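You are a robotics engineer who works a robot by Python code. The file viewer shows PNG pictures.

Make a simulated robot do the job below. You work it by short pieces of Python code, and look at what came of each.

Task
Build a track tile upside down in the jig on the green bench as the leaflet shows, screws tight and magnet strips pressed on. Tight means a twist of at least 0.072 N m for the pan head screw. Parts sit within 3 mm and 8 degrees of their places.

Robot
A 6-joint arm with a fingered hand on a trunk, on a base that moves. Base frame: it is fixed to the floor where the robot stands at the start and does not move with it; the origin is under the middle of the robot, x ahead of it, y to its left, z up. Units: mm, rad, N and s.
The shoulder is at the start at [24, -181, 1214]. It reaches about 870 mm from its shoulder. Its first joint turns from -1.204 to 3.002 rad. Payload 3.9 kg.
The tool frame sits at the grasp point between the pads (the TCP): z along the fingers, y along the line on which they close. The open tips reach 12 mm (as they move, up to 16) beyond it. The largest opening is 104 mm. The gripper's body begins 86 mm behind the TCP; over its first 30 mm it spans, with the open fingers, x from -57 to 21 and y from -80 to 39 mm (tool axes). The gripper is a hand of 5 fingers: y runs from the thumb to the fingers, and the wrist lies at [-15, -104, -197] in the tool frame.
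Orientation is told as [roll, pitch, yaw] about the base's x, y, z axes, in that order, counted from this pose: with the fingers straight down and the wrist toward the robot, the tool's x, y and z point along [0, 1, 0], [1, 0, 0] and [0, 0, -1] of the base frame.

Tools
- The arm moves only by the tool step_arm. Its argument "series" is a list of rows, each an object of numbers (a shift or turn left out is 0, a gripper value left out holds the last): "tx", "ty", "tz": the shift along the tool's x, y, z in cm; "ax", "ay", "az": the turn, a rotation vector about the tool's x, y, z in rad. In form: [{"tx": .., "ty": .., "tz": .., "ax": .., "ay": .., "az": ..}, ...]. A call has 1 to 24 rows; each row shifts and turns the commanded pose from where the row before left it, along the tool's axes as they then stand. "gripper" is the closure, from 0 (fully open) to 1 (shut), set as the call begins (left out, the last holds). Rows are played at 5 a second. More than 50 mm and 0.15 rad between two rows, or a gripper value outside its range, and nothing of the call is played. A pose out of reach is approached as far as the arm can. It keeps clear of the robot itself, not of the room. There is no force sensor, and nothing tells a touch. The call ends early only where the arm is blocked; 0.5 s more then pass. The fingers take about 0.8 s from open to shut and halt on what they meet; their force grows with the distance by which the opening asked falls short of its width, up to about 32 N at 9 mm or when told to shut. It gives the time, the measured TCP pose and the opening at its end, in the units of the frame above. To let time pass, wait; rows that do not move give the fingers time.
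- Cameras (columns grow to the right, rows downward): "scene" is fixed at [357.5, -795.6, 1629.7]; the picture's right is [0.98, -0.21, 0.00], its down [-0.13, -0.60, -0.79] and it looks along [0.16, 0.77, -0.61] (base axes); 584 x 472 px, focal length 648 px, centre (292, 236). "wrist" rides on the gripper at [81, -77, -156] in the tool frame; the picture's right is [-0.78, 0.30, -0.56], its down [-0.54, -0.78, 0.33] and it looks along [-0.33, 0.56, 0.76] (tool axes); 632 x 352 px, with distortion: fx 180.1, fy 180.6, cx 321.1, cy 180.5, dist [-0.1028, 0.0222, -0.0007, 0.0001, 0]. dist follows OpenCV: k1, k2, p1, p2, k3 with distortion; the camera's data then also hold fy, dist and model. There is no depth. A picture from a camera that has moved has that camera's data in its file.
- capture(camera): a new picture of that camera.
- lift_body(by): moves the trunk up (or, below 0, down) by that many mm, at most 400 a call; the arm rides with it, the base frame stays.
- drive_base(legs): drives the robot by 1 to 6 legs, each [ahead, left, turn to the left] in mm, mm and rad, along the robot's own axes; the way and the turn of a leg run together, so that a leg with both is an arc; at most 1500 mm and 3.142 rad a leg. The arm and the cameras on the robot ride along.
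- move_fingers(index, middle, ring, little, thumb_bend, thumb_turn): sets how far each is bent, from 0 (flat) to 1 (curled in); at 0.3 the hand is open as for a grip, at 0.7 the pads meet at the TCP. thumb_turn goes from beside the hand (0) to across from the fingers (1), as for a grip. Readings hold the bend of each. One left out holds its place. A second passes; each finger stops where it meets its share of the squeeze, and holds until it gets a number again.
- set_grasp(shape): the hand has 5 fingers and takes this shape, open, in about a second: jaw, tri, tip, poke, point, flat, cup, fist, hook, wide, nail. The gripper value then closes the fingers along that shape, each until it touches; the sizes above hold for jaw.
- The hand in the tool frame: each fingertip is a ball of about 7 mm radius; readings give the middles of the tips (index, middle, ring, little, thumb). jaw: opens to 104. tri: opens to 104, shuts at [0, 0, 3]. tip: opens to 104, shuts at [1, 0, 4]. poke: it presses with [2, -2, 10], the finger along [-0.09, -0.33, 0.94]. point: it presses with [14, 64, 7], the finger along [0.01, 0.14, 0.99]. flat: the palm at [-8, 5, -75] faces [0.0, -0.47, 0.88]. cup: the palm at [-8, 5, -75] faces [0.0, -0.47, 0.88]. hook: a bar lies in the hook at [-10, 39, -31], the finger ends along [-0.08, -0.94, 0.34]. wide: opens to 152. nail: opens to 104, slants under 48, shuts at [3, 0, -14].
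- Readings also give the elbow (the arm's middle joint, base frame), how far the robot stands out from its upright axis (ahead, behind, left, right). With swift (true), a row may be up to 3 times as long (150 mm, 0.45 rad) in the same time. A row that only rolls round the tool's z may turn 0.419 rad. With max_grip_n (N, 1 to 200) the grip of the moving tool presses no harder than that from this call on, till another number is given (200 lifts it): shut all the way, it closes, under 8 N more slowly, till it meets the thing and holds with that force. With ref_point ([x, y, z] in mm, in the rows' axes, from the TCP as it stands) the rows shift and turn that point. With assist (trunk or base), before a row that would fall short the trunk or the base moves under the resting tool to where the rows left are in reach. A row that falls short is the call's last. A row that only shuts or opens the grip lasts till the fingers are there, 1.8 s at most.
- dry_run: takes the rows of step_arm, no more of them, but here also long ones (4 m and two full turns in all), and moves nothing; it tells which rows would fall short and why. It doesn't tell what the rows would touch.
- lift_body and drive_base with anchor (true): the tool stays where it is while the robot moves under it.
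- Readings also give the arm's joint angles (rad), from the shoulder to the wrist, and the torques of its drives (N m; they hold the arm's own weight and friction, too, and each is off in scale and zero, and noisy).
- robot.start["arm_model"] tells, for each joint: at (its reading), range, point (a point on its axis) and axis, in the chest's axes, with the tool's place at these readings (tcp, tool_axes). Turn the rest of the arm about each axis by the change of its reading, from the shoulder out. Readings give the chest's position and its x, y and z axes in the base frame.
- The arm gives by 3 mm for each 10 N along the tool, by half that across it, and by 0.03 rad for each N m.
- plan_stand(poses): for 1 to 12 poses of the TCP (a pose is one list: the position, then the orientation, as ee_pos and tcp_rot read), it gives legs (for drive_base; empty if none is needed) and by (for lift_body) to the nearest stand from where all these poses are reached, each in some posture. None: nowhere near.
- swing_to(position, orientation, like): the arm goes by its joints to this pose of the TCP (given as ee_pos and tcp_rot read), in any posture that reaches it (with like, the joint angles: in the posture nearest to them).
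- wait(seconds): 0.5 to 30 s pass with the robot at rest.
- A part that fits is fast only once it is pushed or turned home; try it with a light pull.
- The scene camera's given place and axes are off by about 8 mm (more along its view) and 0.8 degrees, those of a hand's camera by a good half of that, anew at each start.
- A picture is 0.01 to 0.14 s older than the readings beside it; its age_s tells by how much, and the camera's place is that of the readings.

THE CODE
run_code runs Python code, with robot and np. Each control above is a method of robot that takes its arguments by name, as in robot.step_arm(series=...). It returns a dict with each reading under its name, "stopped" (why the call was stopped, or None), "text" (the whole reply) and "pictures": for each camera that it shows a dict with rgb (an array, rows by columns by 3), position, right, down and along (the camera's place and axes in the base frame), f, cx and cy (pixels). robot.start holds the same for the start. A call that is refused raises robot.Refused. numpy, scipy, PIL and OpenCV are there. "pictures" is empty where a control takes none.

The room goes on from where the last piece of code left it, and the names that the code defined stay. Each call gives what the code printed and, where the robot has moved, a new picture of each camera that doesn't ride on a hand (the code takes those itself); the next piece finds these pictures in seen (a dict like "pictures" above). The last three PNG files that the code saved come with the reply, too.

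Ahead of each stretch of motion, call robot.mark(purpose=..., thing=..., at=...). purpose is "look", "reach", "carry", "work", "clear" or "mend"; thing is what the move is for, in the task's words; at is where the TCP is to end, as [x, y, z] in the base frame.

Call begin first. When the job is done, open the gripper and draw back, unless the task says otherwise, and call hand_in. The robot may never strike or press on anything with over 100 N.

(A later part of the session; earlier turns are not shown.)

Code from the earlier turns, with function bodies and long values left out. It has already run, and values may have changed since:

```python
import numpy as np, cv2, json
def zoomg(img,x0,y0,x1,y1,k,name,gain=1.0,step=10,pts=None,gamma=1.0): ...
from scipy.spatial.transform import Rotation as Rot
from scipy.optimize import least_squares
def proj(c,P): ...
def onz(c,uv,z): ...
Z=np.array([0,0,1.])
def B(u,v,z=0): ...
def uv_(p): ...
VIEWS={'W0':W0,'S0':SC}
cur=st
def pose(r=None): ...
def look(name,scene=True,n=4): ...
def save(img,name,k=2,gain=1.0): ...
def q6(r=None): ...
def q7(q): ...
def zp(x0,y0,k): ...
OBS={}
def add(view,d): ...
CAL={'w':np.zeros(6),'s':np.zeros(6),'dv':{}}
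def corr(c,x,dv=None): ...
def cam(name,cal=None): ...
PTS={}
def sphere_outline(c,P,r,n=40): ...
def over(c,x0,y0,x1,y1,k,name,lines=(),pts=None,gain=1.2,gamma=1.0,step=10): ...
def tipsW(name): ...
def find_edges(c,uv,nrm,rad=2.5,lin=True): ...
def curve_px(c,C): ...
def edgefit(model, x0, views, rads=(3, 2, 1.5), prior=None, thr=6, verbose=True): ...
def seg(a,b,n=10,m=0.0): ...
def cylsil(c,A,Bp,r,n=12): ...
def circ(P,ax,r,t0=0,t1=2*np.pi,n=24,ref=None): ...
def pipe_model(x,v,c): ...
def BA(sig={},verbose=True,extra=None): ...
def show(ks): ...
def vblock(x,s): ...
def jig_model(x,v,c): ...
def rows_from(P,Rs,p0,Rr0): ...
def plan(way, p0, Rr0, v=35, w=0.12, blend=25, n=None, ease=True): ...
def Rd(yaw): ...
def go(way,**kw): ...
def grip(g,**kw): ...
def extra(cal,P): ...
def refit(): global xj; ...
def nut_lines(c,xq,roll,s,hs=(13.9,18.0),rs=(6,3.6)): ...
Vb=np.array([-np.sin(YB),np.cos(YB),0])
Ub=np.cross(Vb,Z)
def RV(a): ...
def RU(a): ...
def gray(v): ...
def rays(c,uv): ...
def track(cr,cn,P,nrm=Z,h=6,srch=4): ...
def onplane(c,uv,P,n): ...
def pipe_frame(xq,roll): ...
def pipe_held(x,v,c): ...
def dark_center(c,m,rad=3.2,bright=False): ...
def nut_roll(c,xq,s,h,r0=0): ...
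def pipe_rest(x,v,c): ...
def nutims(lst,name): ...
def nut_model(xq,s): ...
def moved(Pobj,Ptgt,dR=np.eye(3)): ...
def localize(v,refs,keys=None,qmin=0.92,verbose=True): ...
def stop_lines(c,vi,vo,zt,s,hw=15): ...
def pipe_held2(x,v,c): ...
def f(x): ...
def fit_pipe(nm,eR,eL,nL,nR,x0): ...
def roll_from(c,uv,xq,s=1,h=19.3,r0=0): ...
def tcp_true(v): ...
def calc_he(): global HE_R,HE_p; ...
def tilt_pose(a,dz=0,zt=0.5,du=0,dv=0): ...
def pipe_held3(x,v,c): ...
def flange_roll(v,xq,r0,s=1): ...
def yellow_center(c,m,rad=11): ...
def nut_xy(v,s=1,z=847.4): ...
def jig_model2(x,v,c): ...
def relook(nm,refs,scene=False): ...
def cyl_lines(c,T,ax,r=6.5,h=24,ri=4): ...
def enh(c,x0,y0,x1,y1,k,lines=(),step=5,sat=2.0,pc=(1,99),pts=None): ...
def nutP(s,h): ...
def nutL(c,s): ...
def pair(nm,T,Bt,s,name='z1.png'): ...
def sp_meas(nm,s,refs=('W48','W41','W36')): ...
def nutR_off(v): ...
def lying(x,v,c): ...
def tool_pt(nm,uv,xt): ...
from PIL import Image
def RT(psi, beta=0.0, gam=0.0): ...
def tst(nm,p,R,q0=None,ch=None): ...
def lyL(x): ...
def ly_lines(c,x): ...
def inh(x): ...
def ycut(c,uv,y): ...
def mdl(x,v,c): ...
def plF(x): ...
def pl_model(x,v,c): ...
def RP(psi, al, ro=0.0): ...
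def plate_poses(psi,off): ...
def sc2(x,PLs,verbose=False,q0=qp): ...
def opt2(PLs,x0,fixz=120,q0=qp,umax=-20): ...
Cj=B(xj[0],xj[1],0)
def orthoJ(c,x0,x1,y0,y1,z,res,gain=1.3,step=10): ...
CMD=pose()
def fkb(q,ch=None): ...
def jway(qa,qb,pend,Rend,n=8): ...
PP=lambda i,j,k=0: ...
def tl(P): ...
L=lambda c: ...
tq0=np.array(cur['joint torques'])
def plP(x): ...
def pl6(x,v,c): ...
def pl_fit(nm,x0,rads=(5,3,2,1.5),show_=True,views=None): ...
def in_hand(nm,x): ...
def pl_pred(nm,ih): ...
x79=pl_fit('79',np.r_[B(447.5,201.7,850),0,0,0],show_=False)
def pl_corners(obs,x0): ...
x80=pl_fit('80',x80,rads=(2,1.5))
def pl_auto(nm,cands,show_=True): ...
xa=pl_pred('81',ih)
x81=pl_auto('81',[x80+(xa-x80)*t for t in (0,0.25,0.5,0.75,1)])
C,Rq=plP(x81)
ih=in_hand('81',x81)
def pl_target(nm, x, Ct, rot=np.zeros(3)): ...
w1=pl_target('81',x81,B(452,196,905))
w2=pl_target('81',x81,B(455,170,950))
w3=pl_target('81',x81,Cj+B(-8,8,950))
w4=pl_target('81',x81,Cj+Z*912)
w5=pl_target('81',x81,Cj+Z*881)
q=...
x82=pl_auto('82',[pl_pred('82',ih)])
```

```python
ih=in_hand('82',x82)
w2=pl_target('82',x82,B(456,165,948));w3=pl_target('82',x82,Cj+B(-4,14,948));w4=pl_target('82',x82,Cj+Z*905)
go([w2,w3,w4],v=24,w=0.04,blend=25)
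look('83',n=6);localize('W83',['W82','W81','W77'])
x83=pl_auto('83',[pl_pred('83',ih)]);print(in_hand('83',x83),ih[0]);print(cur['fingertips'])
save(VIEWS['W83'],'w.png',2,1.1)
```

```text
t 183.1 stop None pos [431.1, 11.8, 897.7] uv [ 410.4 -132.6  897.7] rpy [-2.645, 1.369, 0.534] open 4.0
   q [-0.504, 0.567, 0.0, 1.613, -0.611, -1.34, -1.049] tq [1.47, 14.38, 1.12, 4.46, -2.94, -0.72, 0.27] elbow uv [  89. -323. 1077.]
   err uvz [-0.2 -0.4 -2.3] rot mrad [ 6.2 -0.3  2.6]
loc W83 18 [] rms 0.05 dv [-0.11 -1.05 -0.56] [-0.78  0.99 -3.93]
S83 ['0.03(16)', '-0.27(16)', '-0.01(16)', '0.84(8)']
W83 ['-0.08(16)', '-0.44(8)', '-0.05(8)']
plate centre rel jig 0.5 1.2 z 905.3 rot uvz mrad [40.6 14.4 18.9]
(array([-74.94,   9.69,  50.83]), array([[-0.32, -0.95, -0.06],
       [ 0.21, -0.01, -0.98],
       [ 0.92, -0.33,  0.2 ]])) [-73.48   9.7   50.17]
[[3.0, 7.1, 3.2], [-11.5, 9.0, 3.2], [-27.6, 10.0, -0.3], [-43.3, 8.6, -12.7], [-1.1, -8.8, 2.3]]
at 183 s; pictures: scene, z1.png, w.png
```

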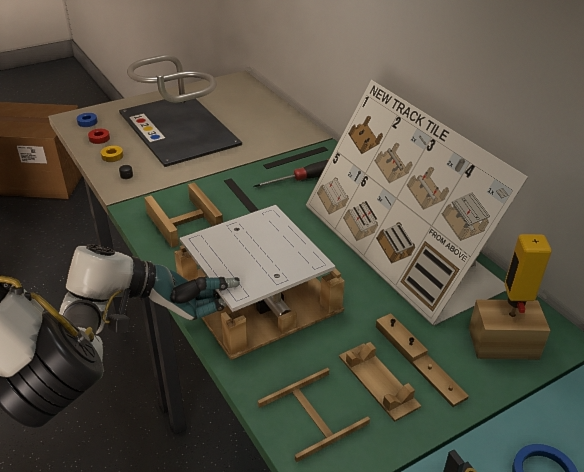

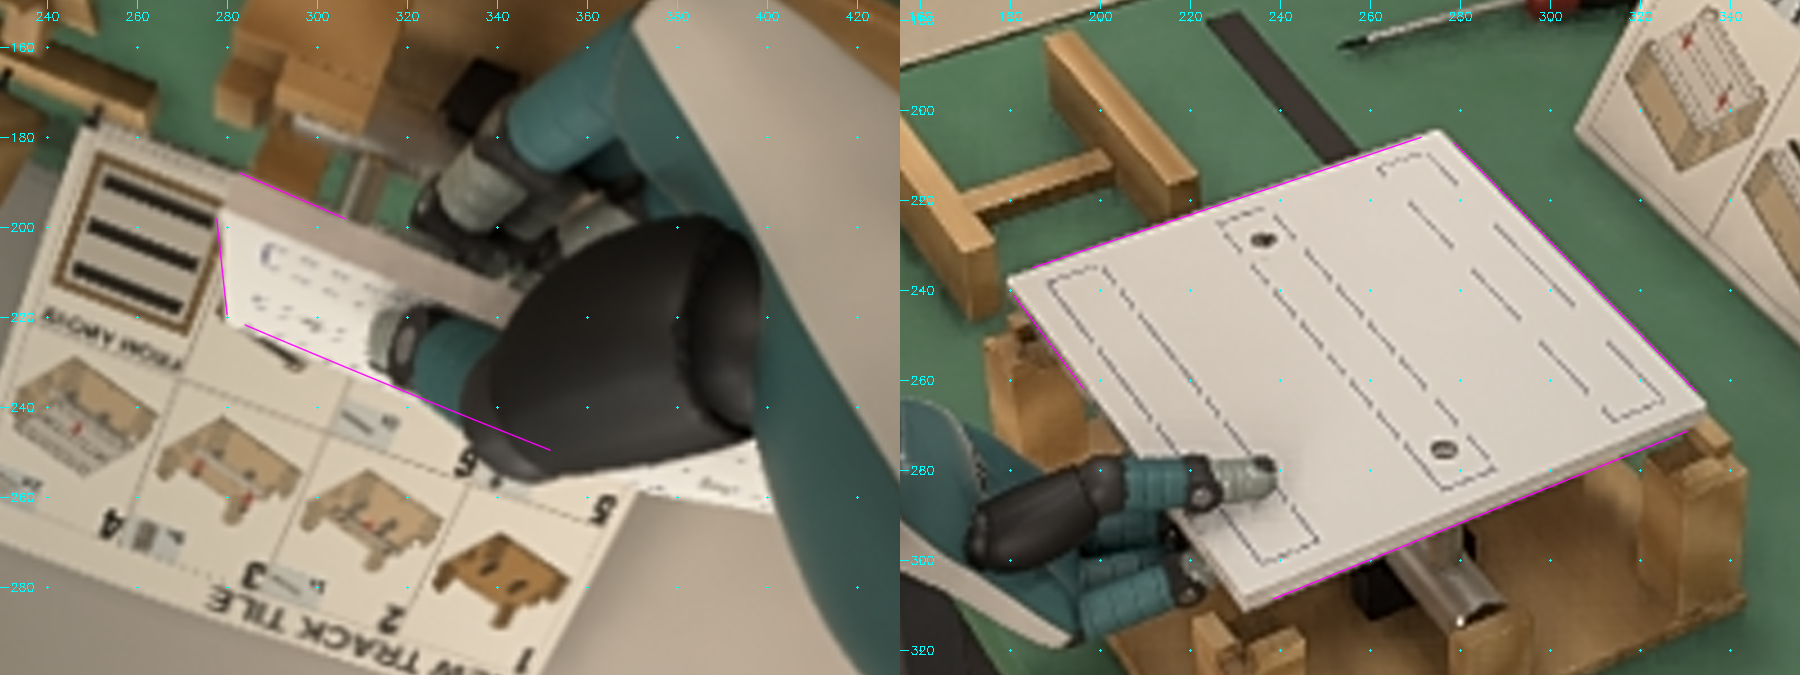

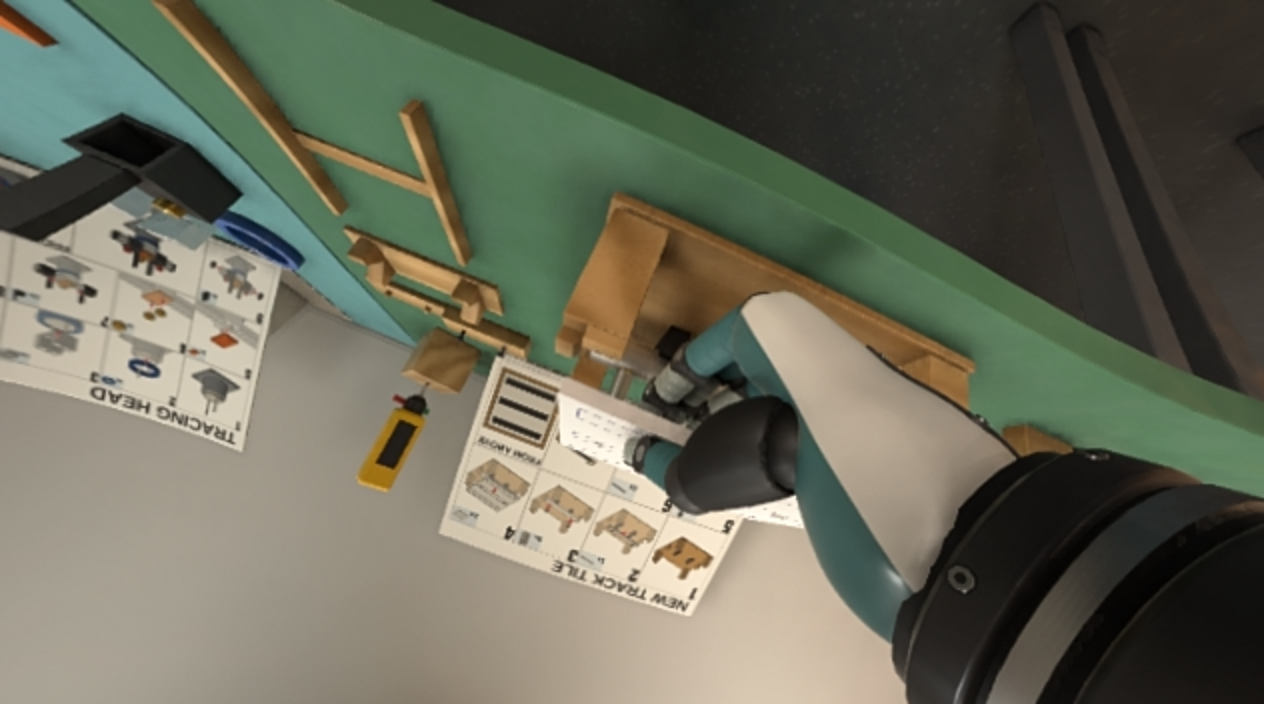

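```python
ih=in_hand('83',x83)
go([pl_target('83',x83,Cj+Z*893.5)],n=4)
look('84',n=8);localize('W84',['W83'])
x84=pl_auto('84',[pl_pred('84',ih)]);print(in_hand('84',x84)[0],ih[0]);print(cur['fingertips'])
def jigL(c):
    L=[]
    for i in (-1,1):
        for j in (-1,1):
            P=lambda a,b,z:Cj+Ub*i*a+Vb*j*b+Z*z
            L+= [proj(c,np.array([P(82,104,881),P(101,104,881),P(101,112,881),P(82,112,881),P(82,104,881)])),proj(c,np.array([P(104,82,881),P(104,101,881),P(112,101,881),P(112,82,881),P(104,82,881)]))]
    return L
def corners_img(nm,x):
    cs,cw=cam('S'+nm),cam('W'+nm);C,Rq=plP(x);out=[]
    box=lambda c:[proj(c,np.array([C+Rq@np.array([i*100,j*100,-k]) for i,j in [(-1,-1),(1,-1),(1,1),(-1,1),(-1,-1)]])) for k in (0,8)]
    for c,i,j in [(cs,-1,1),(cs,1,1),(cs,1,-1),(cs,-1,-1),(cw,-1,-1)]:
        m=proj(c,Cj+Ub*i*100+Vb*j*100+Z*881)[0].round().astype(int)
        out.append(np.concatenate([enh(c,m[0]-18,m[1]-18,m[0]+18,m[1]+18,10,sat=1.2,step=0),enh(c,m[0]-18,m[1]-18,m[0]+18,m[1]+18,10,jigL(c)+(box(c) if c is cs else []),sat=1.2,step=0)],0))
    Image.fromarray(np.concatenate(out,1)).save('z2.png')
corners_img('84',x84)
```

```text
t 184.2 stop None pos [429.7, 11.5, 888.0] uv [ 408.9 -132.5  888. ] rpy [-2.851, 1.359, 0.312] open 3.6
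   q [-0.452, 0.522, 0.0, 1.532, -0.663, -1.339, -1.072] tq [1.53, 15.1, 1.04, 4.26, -2.83, -0.74, 0.32] elbow uv [  81. -309. 1066.]
   err uvz [-0.2 -0.1 -1.4] rot mrad [5.4 1.  1.2]
loc W84 18 [] rms 0.06 dv [ 0.77 -0.62 -0.04] [-1.36 -0.16 -3.24]
S84 ['-0.03(16)', '-0.27(16)', '-0.37(16)', '0.79(8)']
W84 ['0.45(15)', '-0.43(11)', '-0.20(8)']
plate centre rel jig 0.5 0.3 z 894.7 rot uvz mrad [ 9.2 -8.7 -8.9]
[-74.94   8.41  50.77] [-74.94   9.69  50.83]
[[0.6, 7.9, 3.3], [-11.5, 9.0, 3.2], [-27.6, 10.0, -0.3], [-42.6, 7.2, -11.5], [-0.7, -9.0, 2.4]]
at 184 s; pictures: scene, z1.png, z2.png
```

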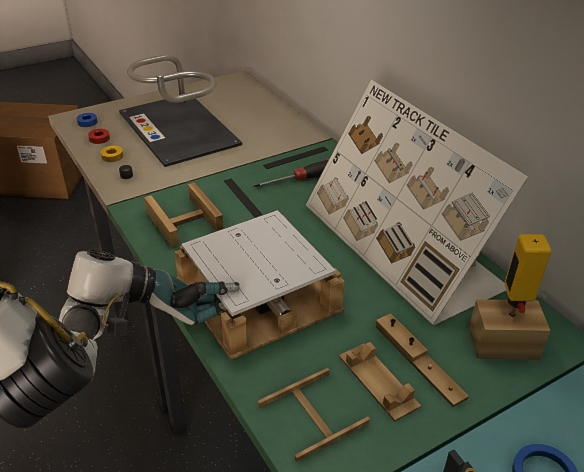

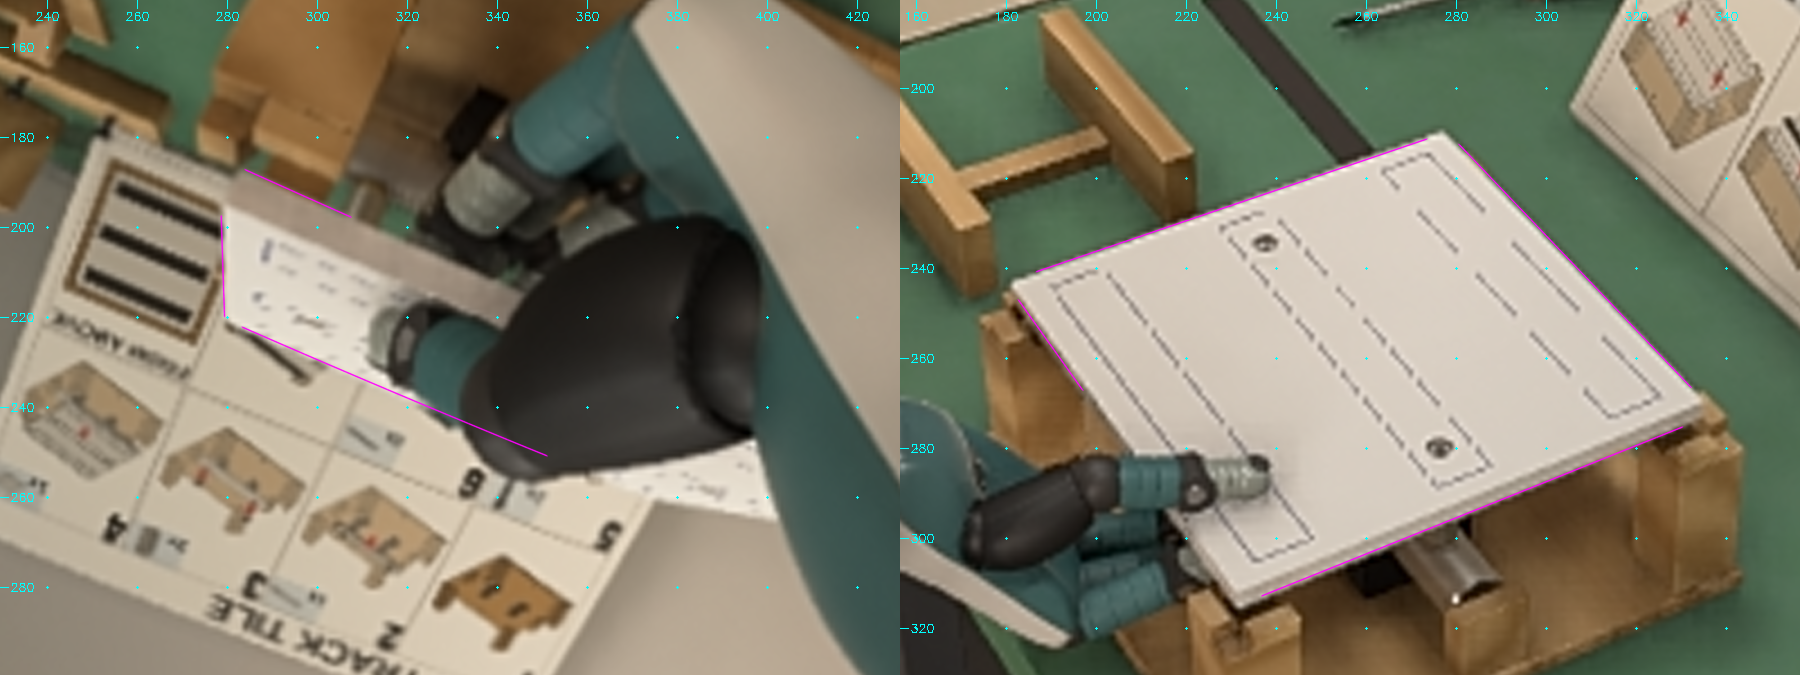

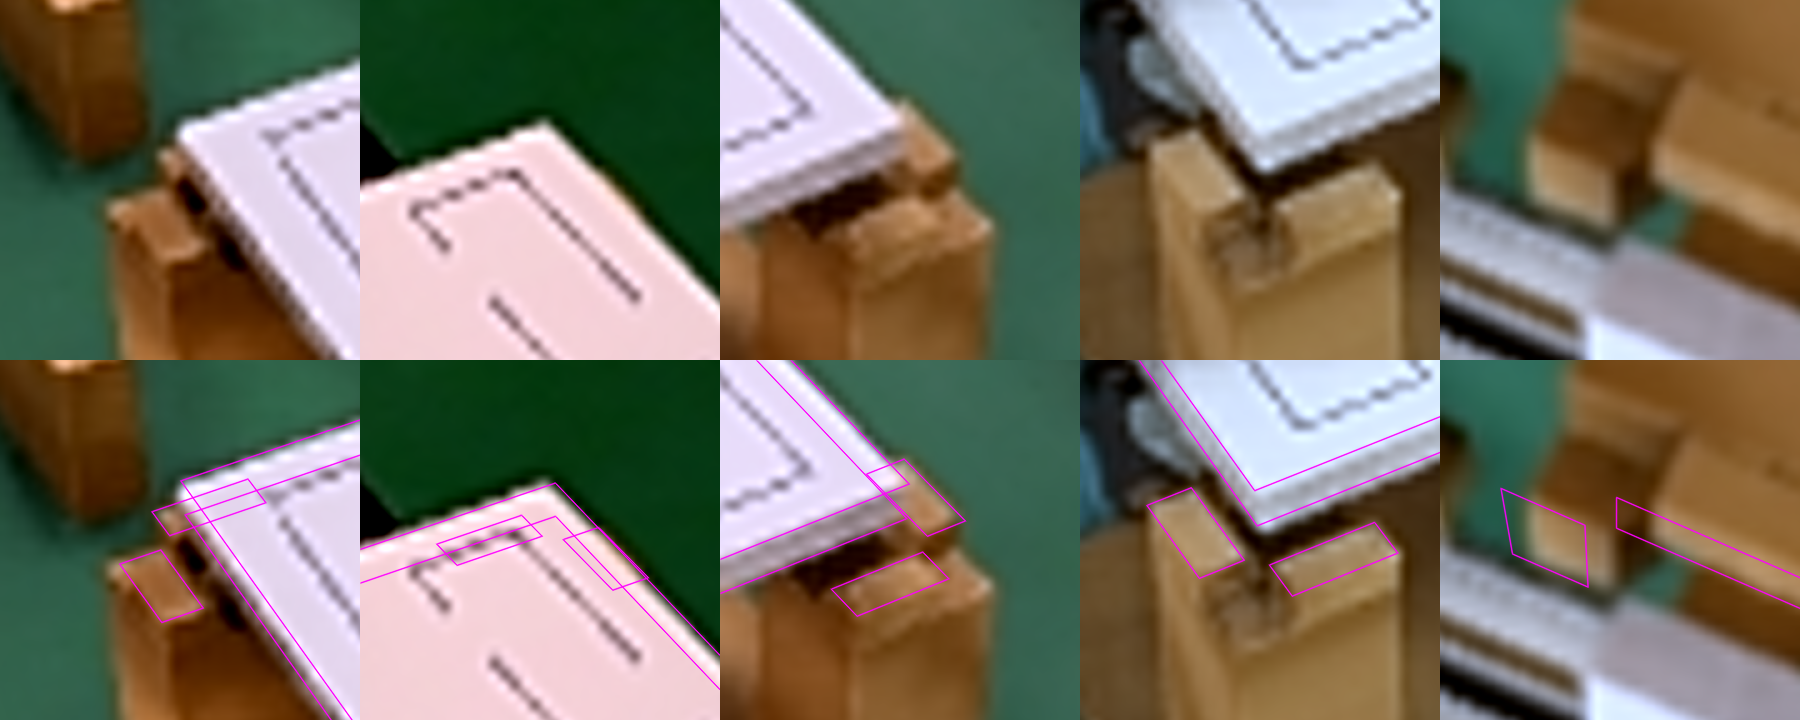

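```python
JP=lambda a,b,z:Cj+Ub*a+Vb*b+Z*z
def post_edges():
    return [seg(JP(-112,-112.5,815),JP(-112,-112.5,870),14),seg(JP(-112,-82.5,815),JP(-112,-82.5,870),14),seg(JP(-82.3,-112.5,868),JP(-82.3,-112.5,880),5),seg(JP(-112,-101.5,874),JP(-112,-101.5,880),4),seg(JP(-112,-100,881),JP(-112,-84,881),8)]
cw=cam('W84')
a=enh(cw,265,90,345,205,8,sat=1.3);b_=enh(cw,265,90,345,205,8,[proj(cw,k) for k in post_edges()],sat=1.3)
Image.fromarray(np.concatenate([a,b_],1)).save('z1.png')
print(CAL['w'],CAL['dv']['W84'],[k for k in PTS if 'W84' in OBS.get(k,{})])
```

```text
[-0.85 -0.82  5.93 -0.    0.    0.  ] [ 0.93 -0.33 -0.04 -0.   -0.   -0.  ] ['#L0', '#L4', '#L5', '#L6', '#L7', '#L8', '#L10', '#L12', '#L13', '#L16', '#L21', '#L23', '#L26', '#L27', '#L28', '#L29', '#L32', '#L33']
at 184 s; pictures: z1.png
```

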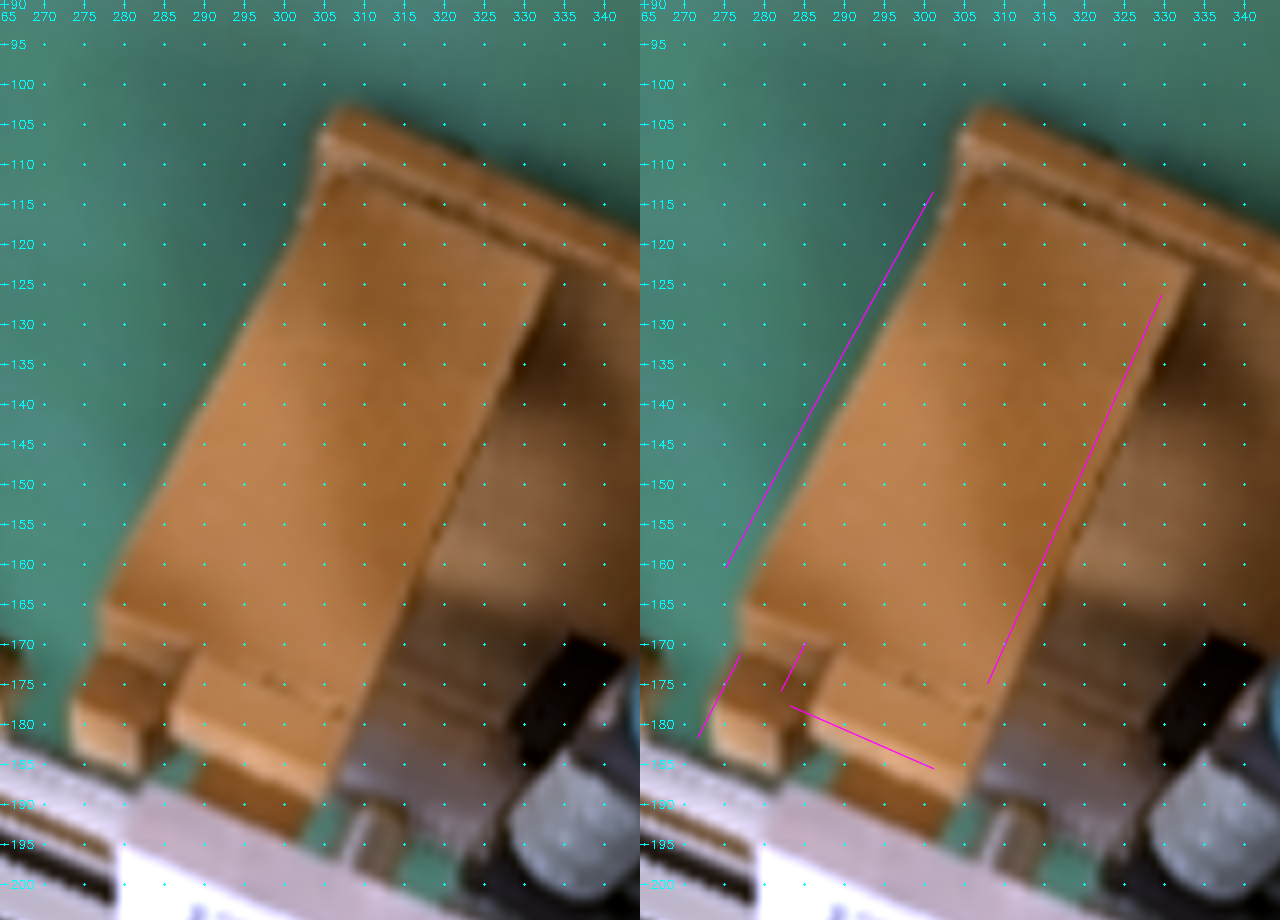

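```python
def loc_edges(v,edges,rads=(4.5,2.5,1.5),sig=0.3):
    ks=[k for k in PTS if v in OBS.get(k,{})];P=np.array([PTS[k] for k in ks]).reshape(-1,3);uv=np.array([OBS[k][v] for k in ks]).reshape(-1,2);x=CAL['dv'].get(v,np.zeros(6)).copy()
    for rad in rads:
        c=corr(VIEWS[v],CAL['w'],x);D=[]
        for Cv in edges:
            u_,n=curve_px(c,Cv);e,s=find_edges(c,u_,n,rad);D.append((Cv,e,n,s>3))
        def f(x):
            c=corr(VIEWS[v],CAL['w'],x)
            return np.concatenate([((proj(c,P)-uv)/0.25).ravel() if len(P) else [],x/np.r_[[1.5]*3,[0.003]*3]]+[((proj(c,Cv)-e)*n).sum(1)[ok]/sig for Cv,e,n,ok in D])
        x=least_squares(f,x,loss='soft_l1',x_scale=[1,1,1,.002,.002,.002]).x
    CAL['dv'][v]=x;c=cam(v)
    print('dv',uv_(x[:3]),x[3:]*1e3,['%.2f(%d)'%(np.median(((proj(c,Cv)-e)*n).sum(1)[ok]) if ok.any() else np.nan,ok.sum()) for Cv,e,n,ok in D],'pts rms %.2f'%np.sqrt(((proj(c,P)-uv)**2).mean()) if len(P) else '')
CAL['dv']['W84'][:3]+=-Vb*2
loc_edges('W84',post_edges()[:3]+[seg(JP(-112,-100,881),JP(-112,-84,881),8)])
x84=pl_fit('84',x84,rads=(3,2,1.5),show_=False)
p,R=tcp_true('W84');print('true-cmd',uv_(p-CMD[0]),'true-read',uv_(p-pose()[0]))
cw=cam('W84');cs=cam('S84')
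a=enh(cw,265,150,335,230,10,[proj(cw,k) for k in post_edges()+pl6(x84,'W',cw)],sat=1.3)
Image.fromarray(a).save('z1.png');corners_img('84',x84)
```

```text
dv [-0.7  -2.73 -1.67] [-0.61 -3.71  1.5 ] ['0.14(14)', '-0.08(14)', '-1.16(1)', '-0.06(8)'] pts rms 0.20
S84 ['0.05(16)', '0.04(16)', '0.21(16)', '0.23(2)']
W84 ['-0.15(14)', '0.52(13)', '0.16(8)']
plate centre rel jig -0.9 -0.5 z 894.7 rot uvz mrad [ 14.3 -19.3  -4.6]
true-cmd [-1.64 -1.83 -2.84] true-read [-1.42 -1.74 -1.4 ]
at 184 s; pictures: z1.png, z2.png
```

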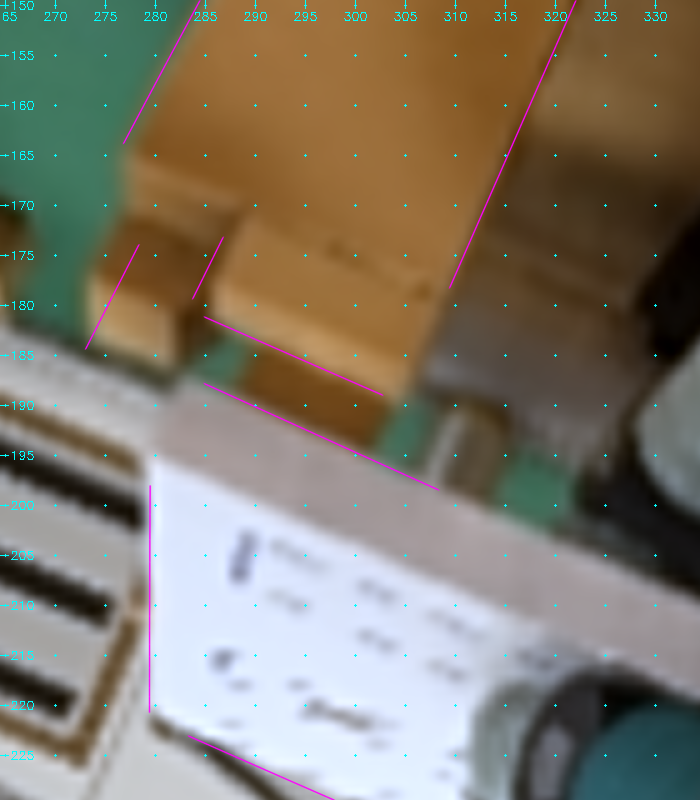

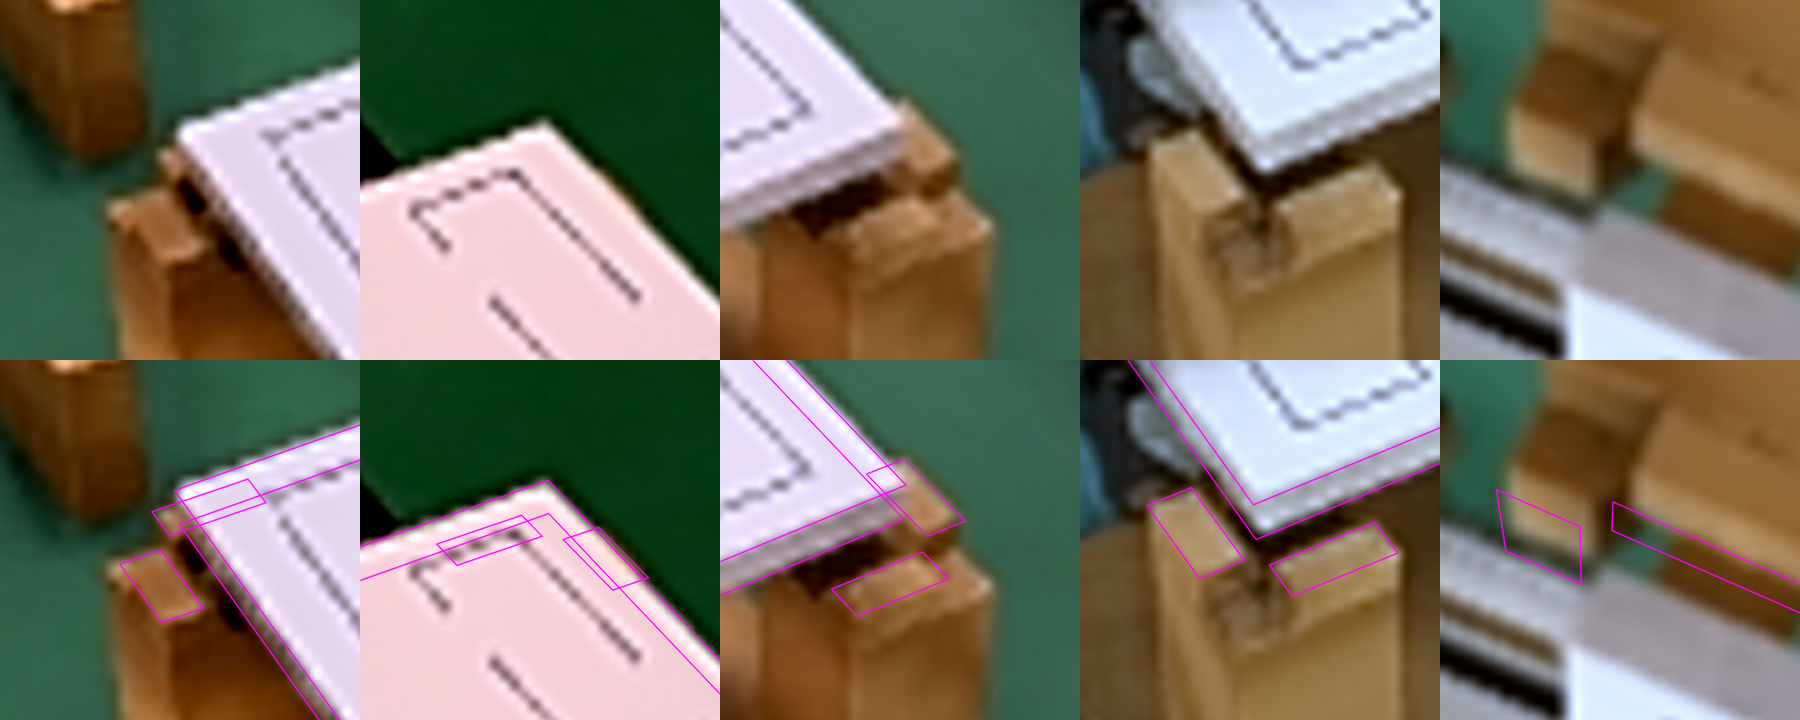

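```python
xm=np.r_[JP(-0.2,-0.1,894.7),Ub*0.012+Vb*-0.014+Z*-0.007];ih=in_hand('84',xm)
go([pl_target('84',xm,JP(0,0,884.5))],n=4)
look('85',n=8);CAL['dv']['W85']=CAL['dv']['W84'].copy();localize('W85',['W84'],verbose=False)
loc_edges('W85',post_edges()[:2]+[seg(JP(-104,-99,881),JP(-104,-84,881),8)])
x85=pl_fit('85',pl_pred('85',ih),rads=(3,2,1.5),show_=False);print(in_hand('85',x85)[0],ih[0]);print(cur['fingertips'])
cw=cam('W85')
a=enh(cw,265,150,335,230,10,[proj(cw,k) for k in post_edges()+pl6(x85,'W',cw)],sat=1.3)
Image.fromarray(a).save('z1.png');corners_img('85',x85)
```

```text
t 185.6 stop None pos [431.1, 12.8, 879.8] uv [ 410.7 -131.7  879.8] rpy [-2.931, 1.363, 0.241] open 2.7
   q [-0.442, 0.51, 0.0, 1.501, -0.675, -1.316, -1.082] tq [1.41, 12.92, 0.95, 3.37, -2.04, -0.74, 0.41] elbow uv [  77. -304. 1063.]
   err uvz [ 1.   1.2 -1.1] rot mrad [ 1.2 -7.8  1.5]
dv [-1.08 -2.68  2.85] [-1.55  8.76  1.58] ['0.11(14)', '-0.11(14)', '0.01(8)'] pts rms 0.17
S85 ['-0.30(8)', '-0.48(14)', '-0.10(16)', '0.63(8)']
W85 ['0.12(16)', '-0.38(12)', '0.05(7)']
plate centre rel jig -1.3 -4.8 z 889.5 rot uvz mrad [  7.2  -1.7 -17.7]
[-70.97   6.92  52.08] [-76.66   7.28  51.65]
[[8.4, 6.7, 3.9], [-12.3, 8.9, 3.0], [-26.7, 8.9, 0.0], [-42.6, 7.2, -11.5], [1.6, -9.3, 2.0]]
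at 186 s; pictures: scene, z1.png, z2.png
```

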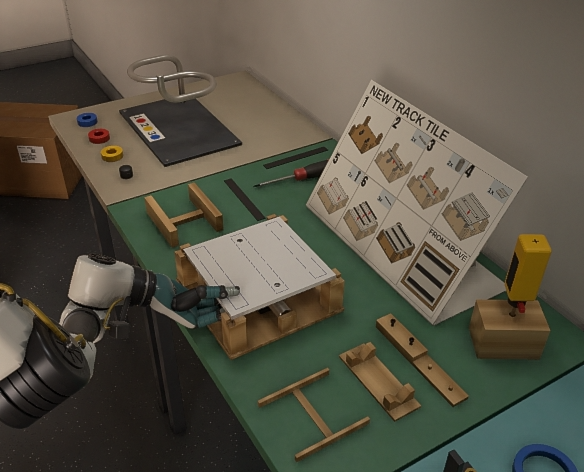

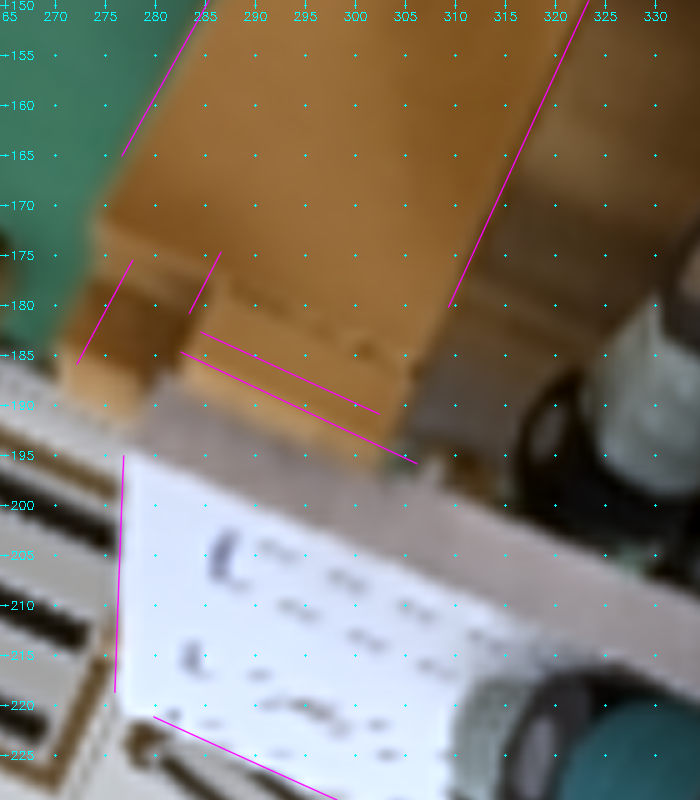

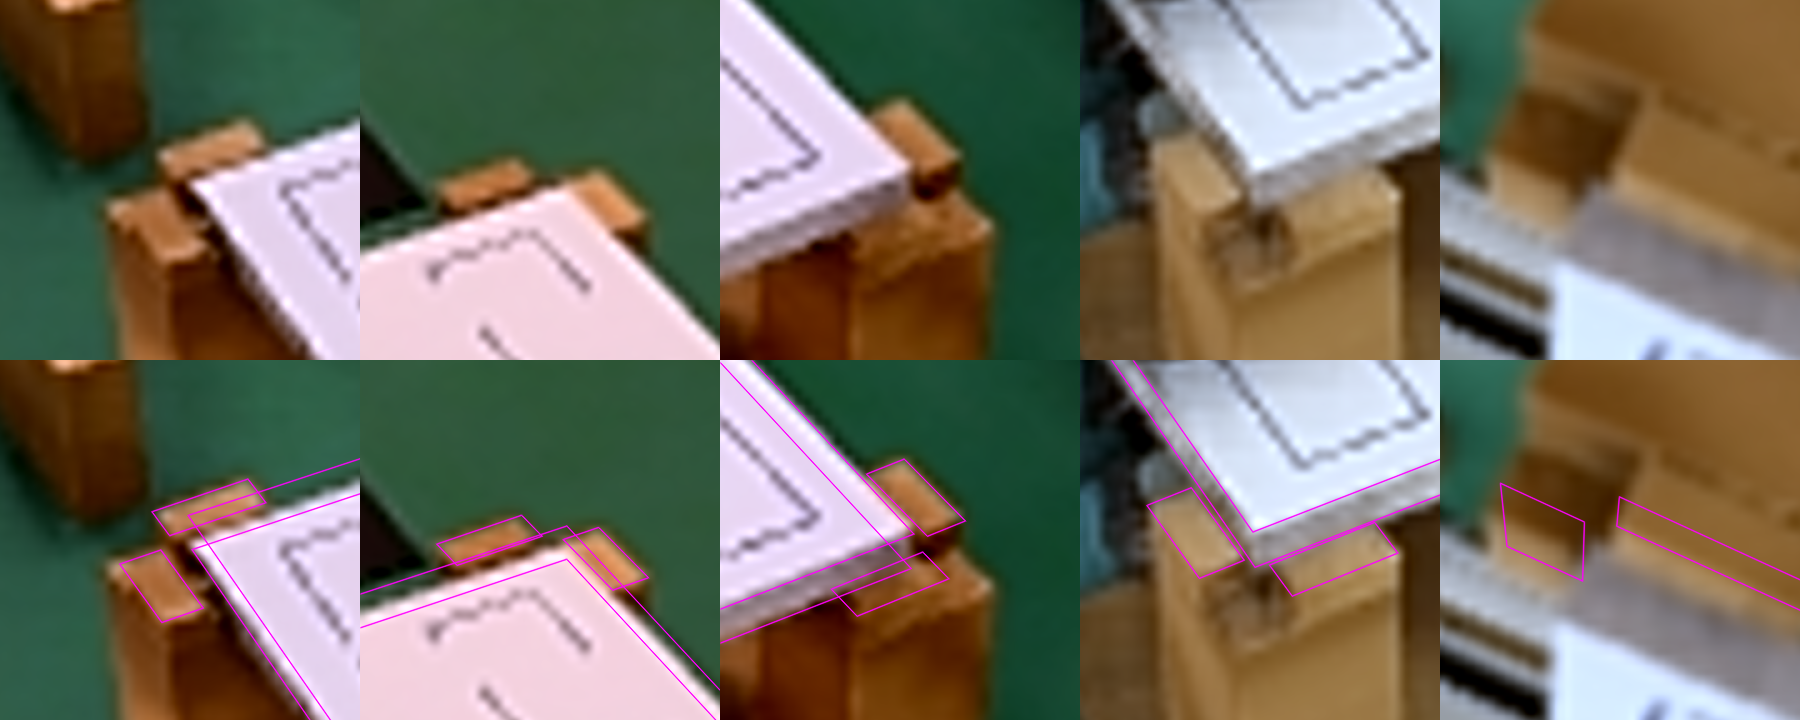

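```python
cs=cam('S85');ob=[]
for (i,j),o in {(-1,1):(0.5,-0.2),(1,1):(2.2,0.1),(1,-1):(0.7,-1.9),(-1,-1):(-1.2,-0.7)}.items():
    m0=proj(cs,JP(i*100,j*100,881))[0];m=m0.round();ob.append(('S85',i,j,m+o));print(i,j,(m+o-m0).round(2),uv_(onz(cs,m+o,881)-JP(i*100,j*100,881)).round(1))
for h,(hx,hy) in {1:(240,240),-1:(277,283.5)}.items():
    m0=proj(cs,JP(0,71*h,880))[0];m=dark_center(cs,m0,2.6);print('hole',h,m-m0)
CAL['dv']['W85']=np.zeros(6);localize('W85',['W84'])
def loc_pts(v,extra_,sig=0.4):
    ks=[k for k in PTS if v in OBS.get(k,{})];P=np.array([PTS[k] for k in ks]).reshape(-1,3);uv=np.array([OBS[k][v] for k in ks]).reshape(-1,2)
    E=np.array([e[0] for e in extra_]);eu=np.array([e[1] for e in extra_])
    f=lambda x:np.r_[((proj(corr(VIEWS[v],CAL['w'],x),P)-uv)/0.25).ravel(),((proj(corr(VIEWS[v],CAL['w'],x),E)-eu)/sig).ravel(),x/np.r_[[1.5]*3,[0.003]*3]]
    x=least_squares(f,np.zeros(6),x_scale=[1,1,1,.002,.002,.002]).x;CAL['dv'][v]=x;print('dv',uv_(x[:3]),x[3:]*1e3,(proj(cam(v),E)-eu).round(1).tolist())
cw=cam('W85')
a=enh(cw,262,160,322,215,15,sat=1.3);b_=enh(cs,210,290,260,330,15*55/40,sat=1.3)
Image.fromarray(np.concatenate([a,b_[:825]],1)).save('z1.png')
zoomg(cam('S85'),165,205,355,345,7,'z2.png',gain=1.15,step=10)
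```

```text
-1 1 [ 0.7  -0.25] [1.4 0.  0. ]
1 1 [ 1.95 -0.18] [ 3.6 -1.3  0. ]
1 -1 [ 0.74 -1.42] [3.2 2.5 0. ]
-1 -1 [-1.02 -0.89] [-0.5  2.6  0. ]
hole 1 [ 1.04 -0.9 ]
hole -1 [ 0.42 -1.65]
loc W85 18 [] rms 0.07 dv [ 0.23 -0.51 -0.26] [ 0.59  0.86 -3.75]
at 186 s; pictures: z1.png, z2.png
```

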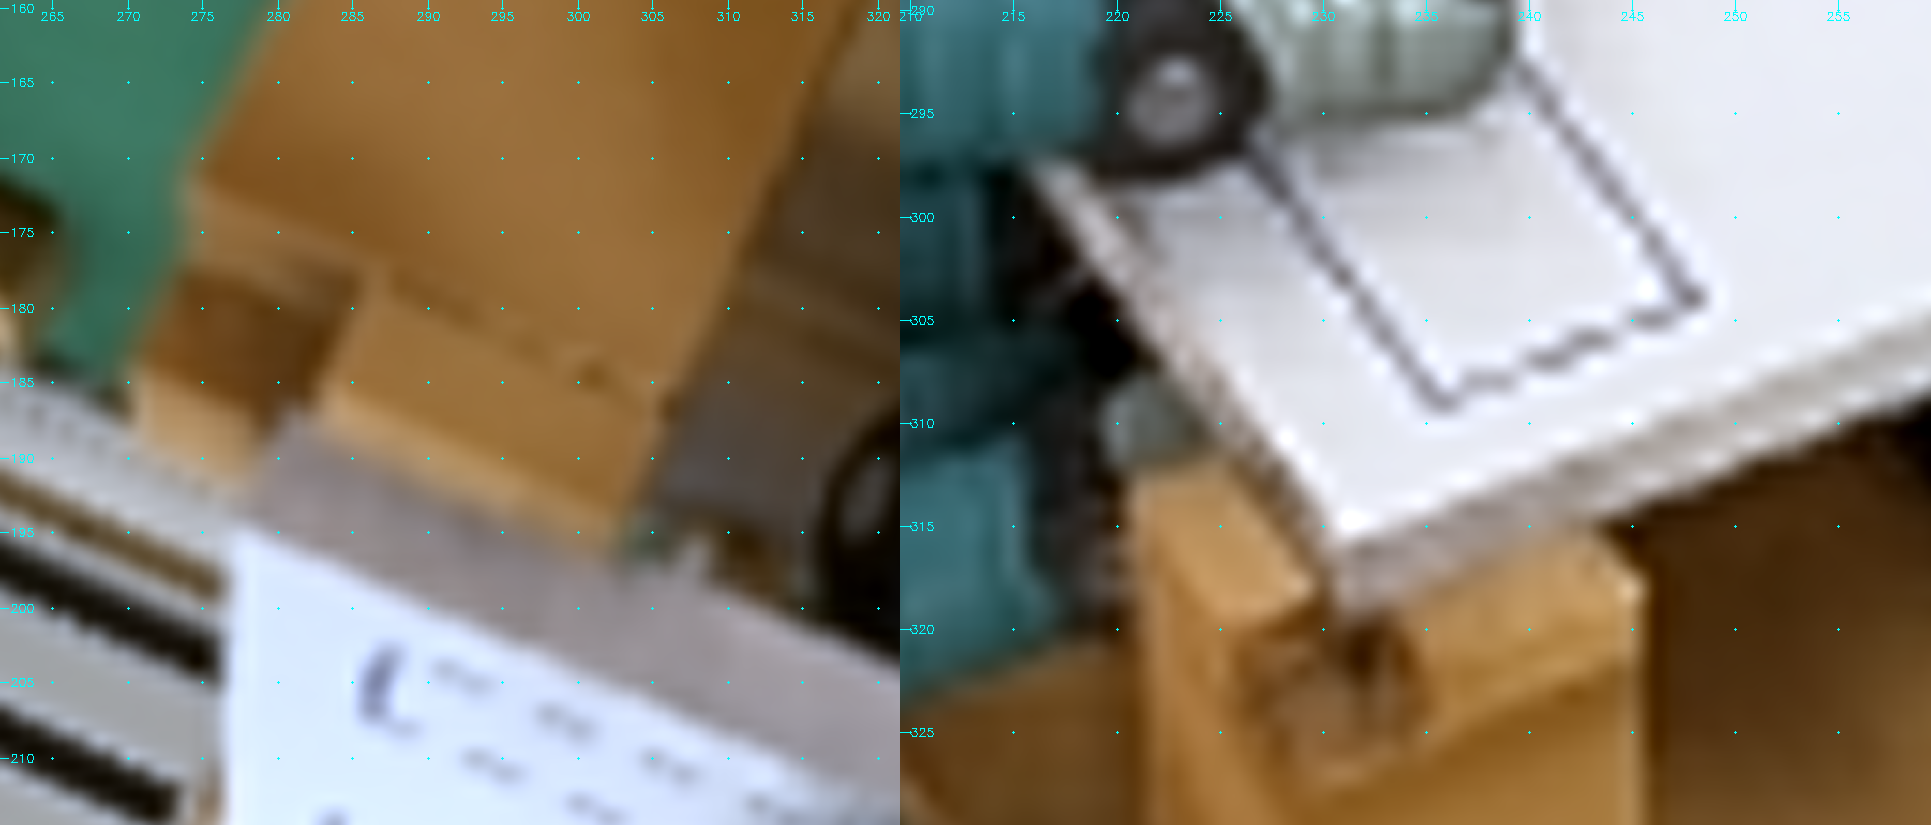

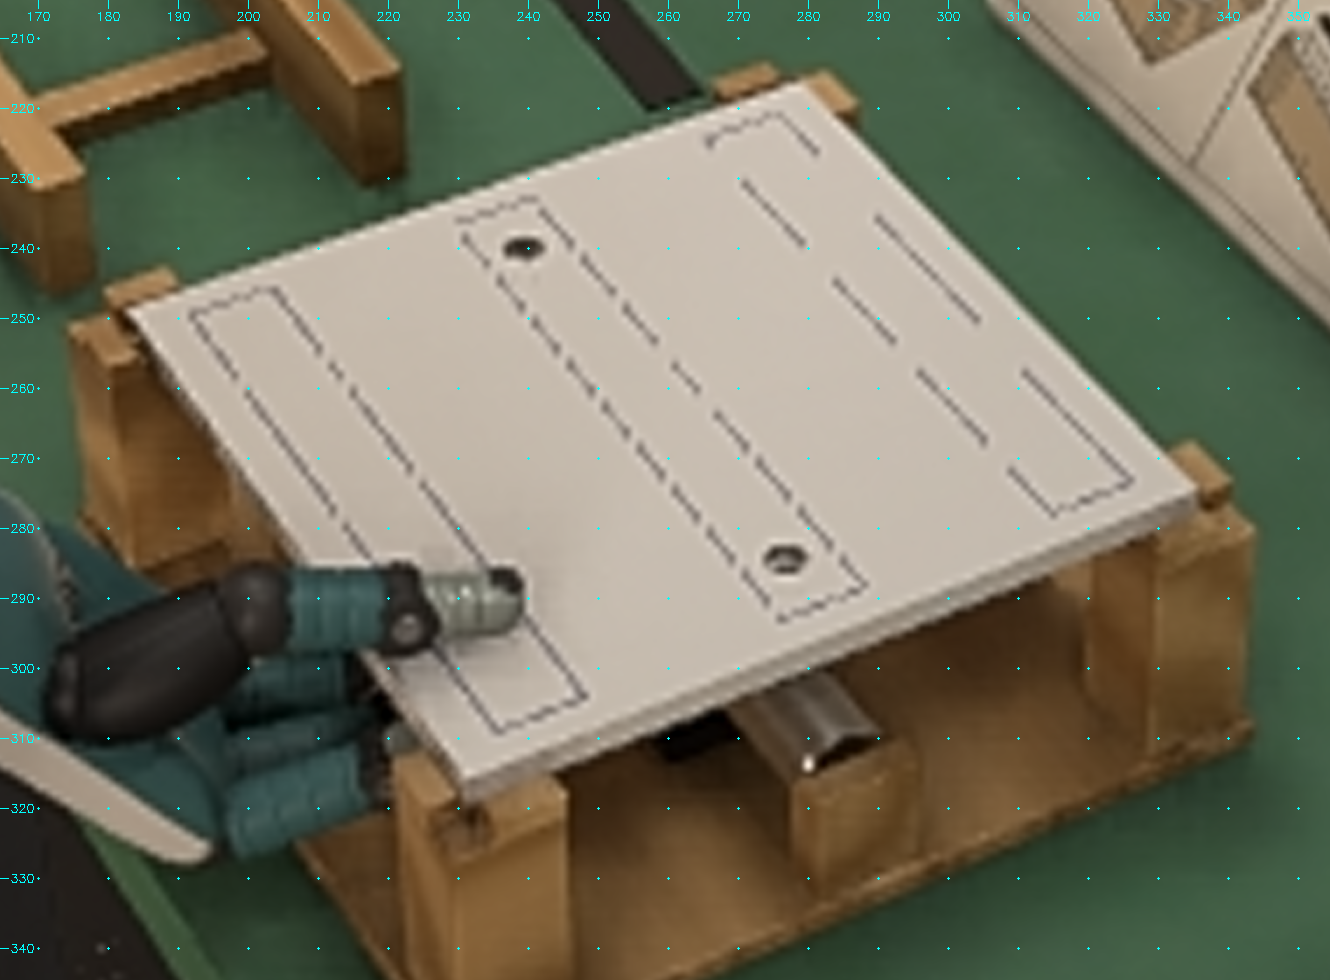

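```python
loc_pts('W85',[(JP(-112,-112,873),(273.6,171.2)),(JP(-112,-101,881),(283,185.3)),(JP(-112,-82,881),(302.6,194.0)),(JP(-101,-112,881),(270.3,184.2)),(JP(-112,-82,873),(306,186.3))])
x85=pl_corners(ob+[('W85',-1,-1,(276.8,194.8)),('W85',1,-1,(276.2,221))],x85)
x85=pl_fit('85',x85,rads=(1.5,1.5),show_=False)
C,Rq=plP(x85)
for i,j in [(-1,1),(1,1),(1,-1),(-1,-1)]:
    d=C+Rq@np.array([i*100,j*100,-8])-JP(i*100,j*100,873);print(i,j,np.array([d@Ub,d@Vb,d[2]]).round(1))
p,R=tcp_true('W85');print('true-cmd',uv_(p-CMD[0]))
corners_img('85',x85)
```

```text
dv [-0.69 -2.54  0.16] [0.46 2.32 1.13] [[0.1, -0.2], [-1.4, -0.2], [0.5, 0.9], [-0.5, -0.8], [1.0, 0.1]]
res [ 0.1  0.1 -0.2 -0.1  0.  -0.1 -0.  -0.6 -0.  -0.3 -0.3 -0.2]
S85 ['-0.09(16)', '-0.01(16)', '-0.22(16)', '-0.20(1)']
W85 ['0.11(16)', '-0.10(10)', '-0.92(5)']
plate centre rel jig -0.7 -3.8 z 886.2 rot uvz mrad [-19.9  -5.1 -14.7]
-1 1 [ 0.8 -2.6  2.7]
1 1 [ 0.8 -5.5  3.8]
1 -1 [-2.1 -5.4  7.8]
-1 -1 [-2.1 -2.5  6.7]
true-cmd [-1.06 -1.17 -0.12]
at 186 s; pictures: z2.png
```

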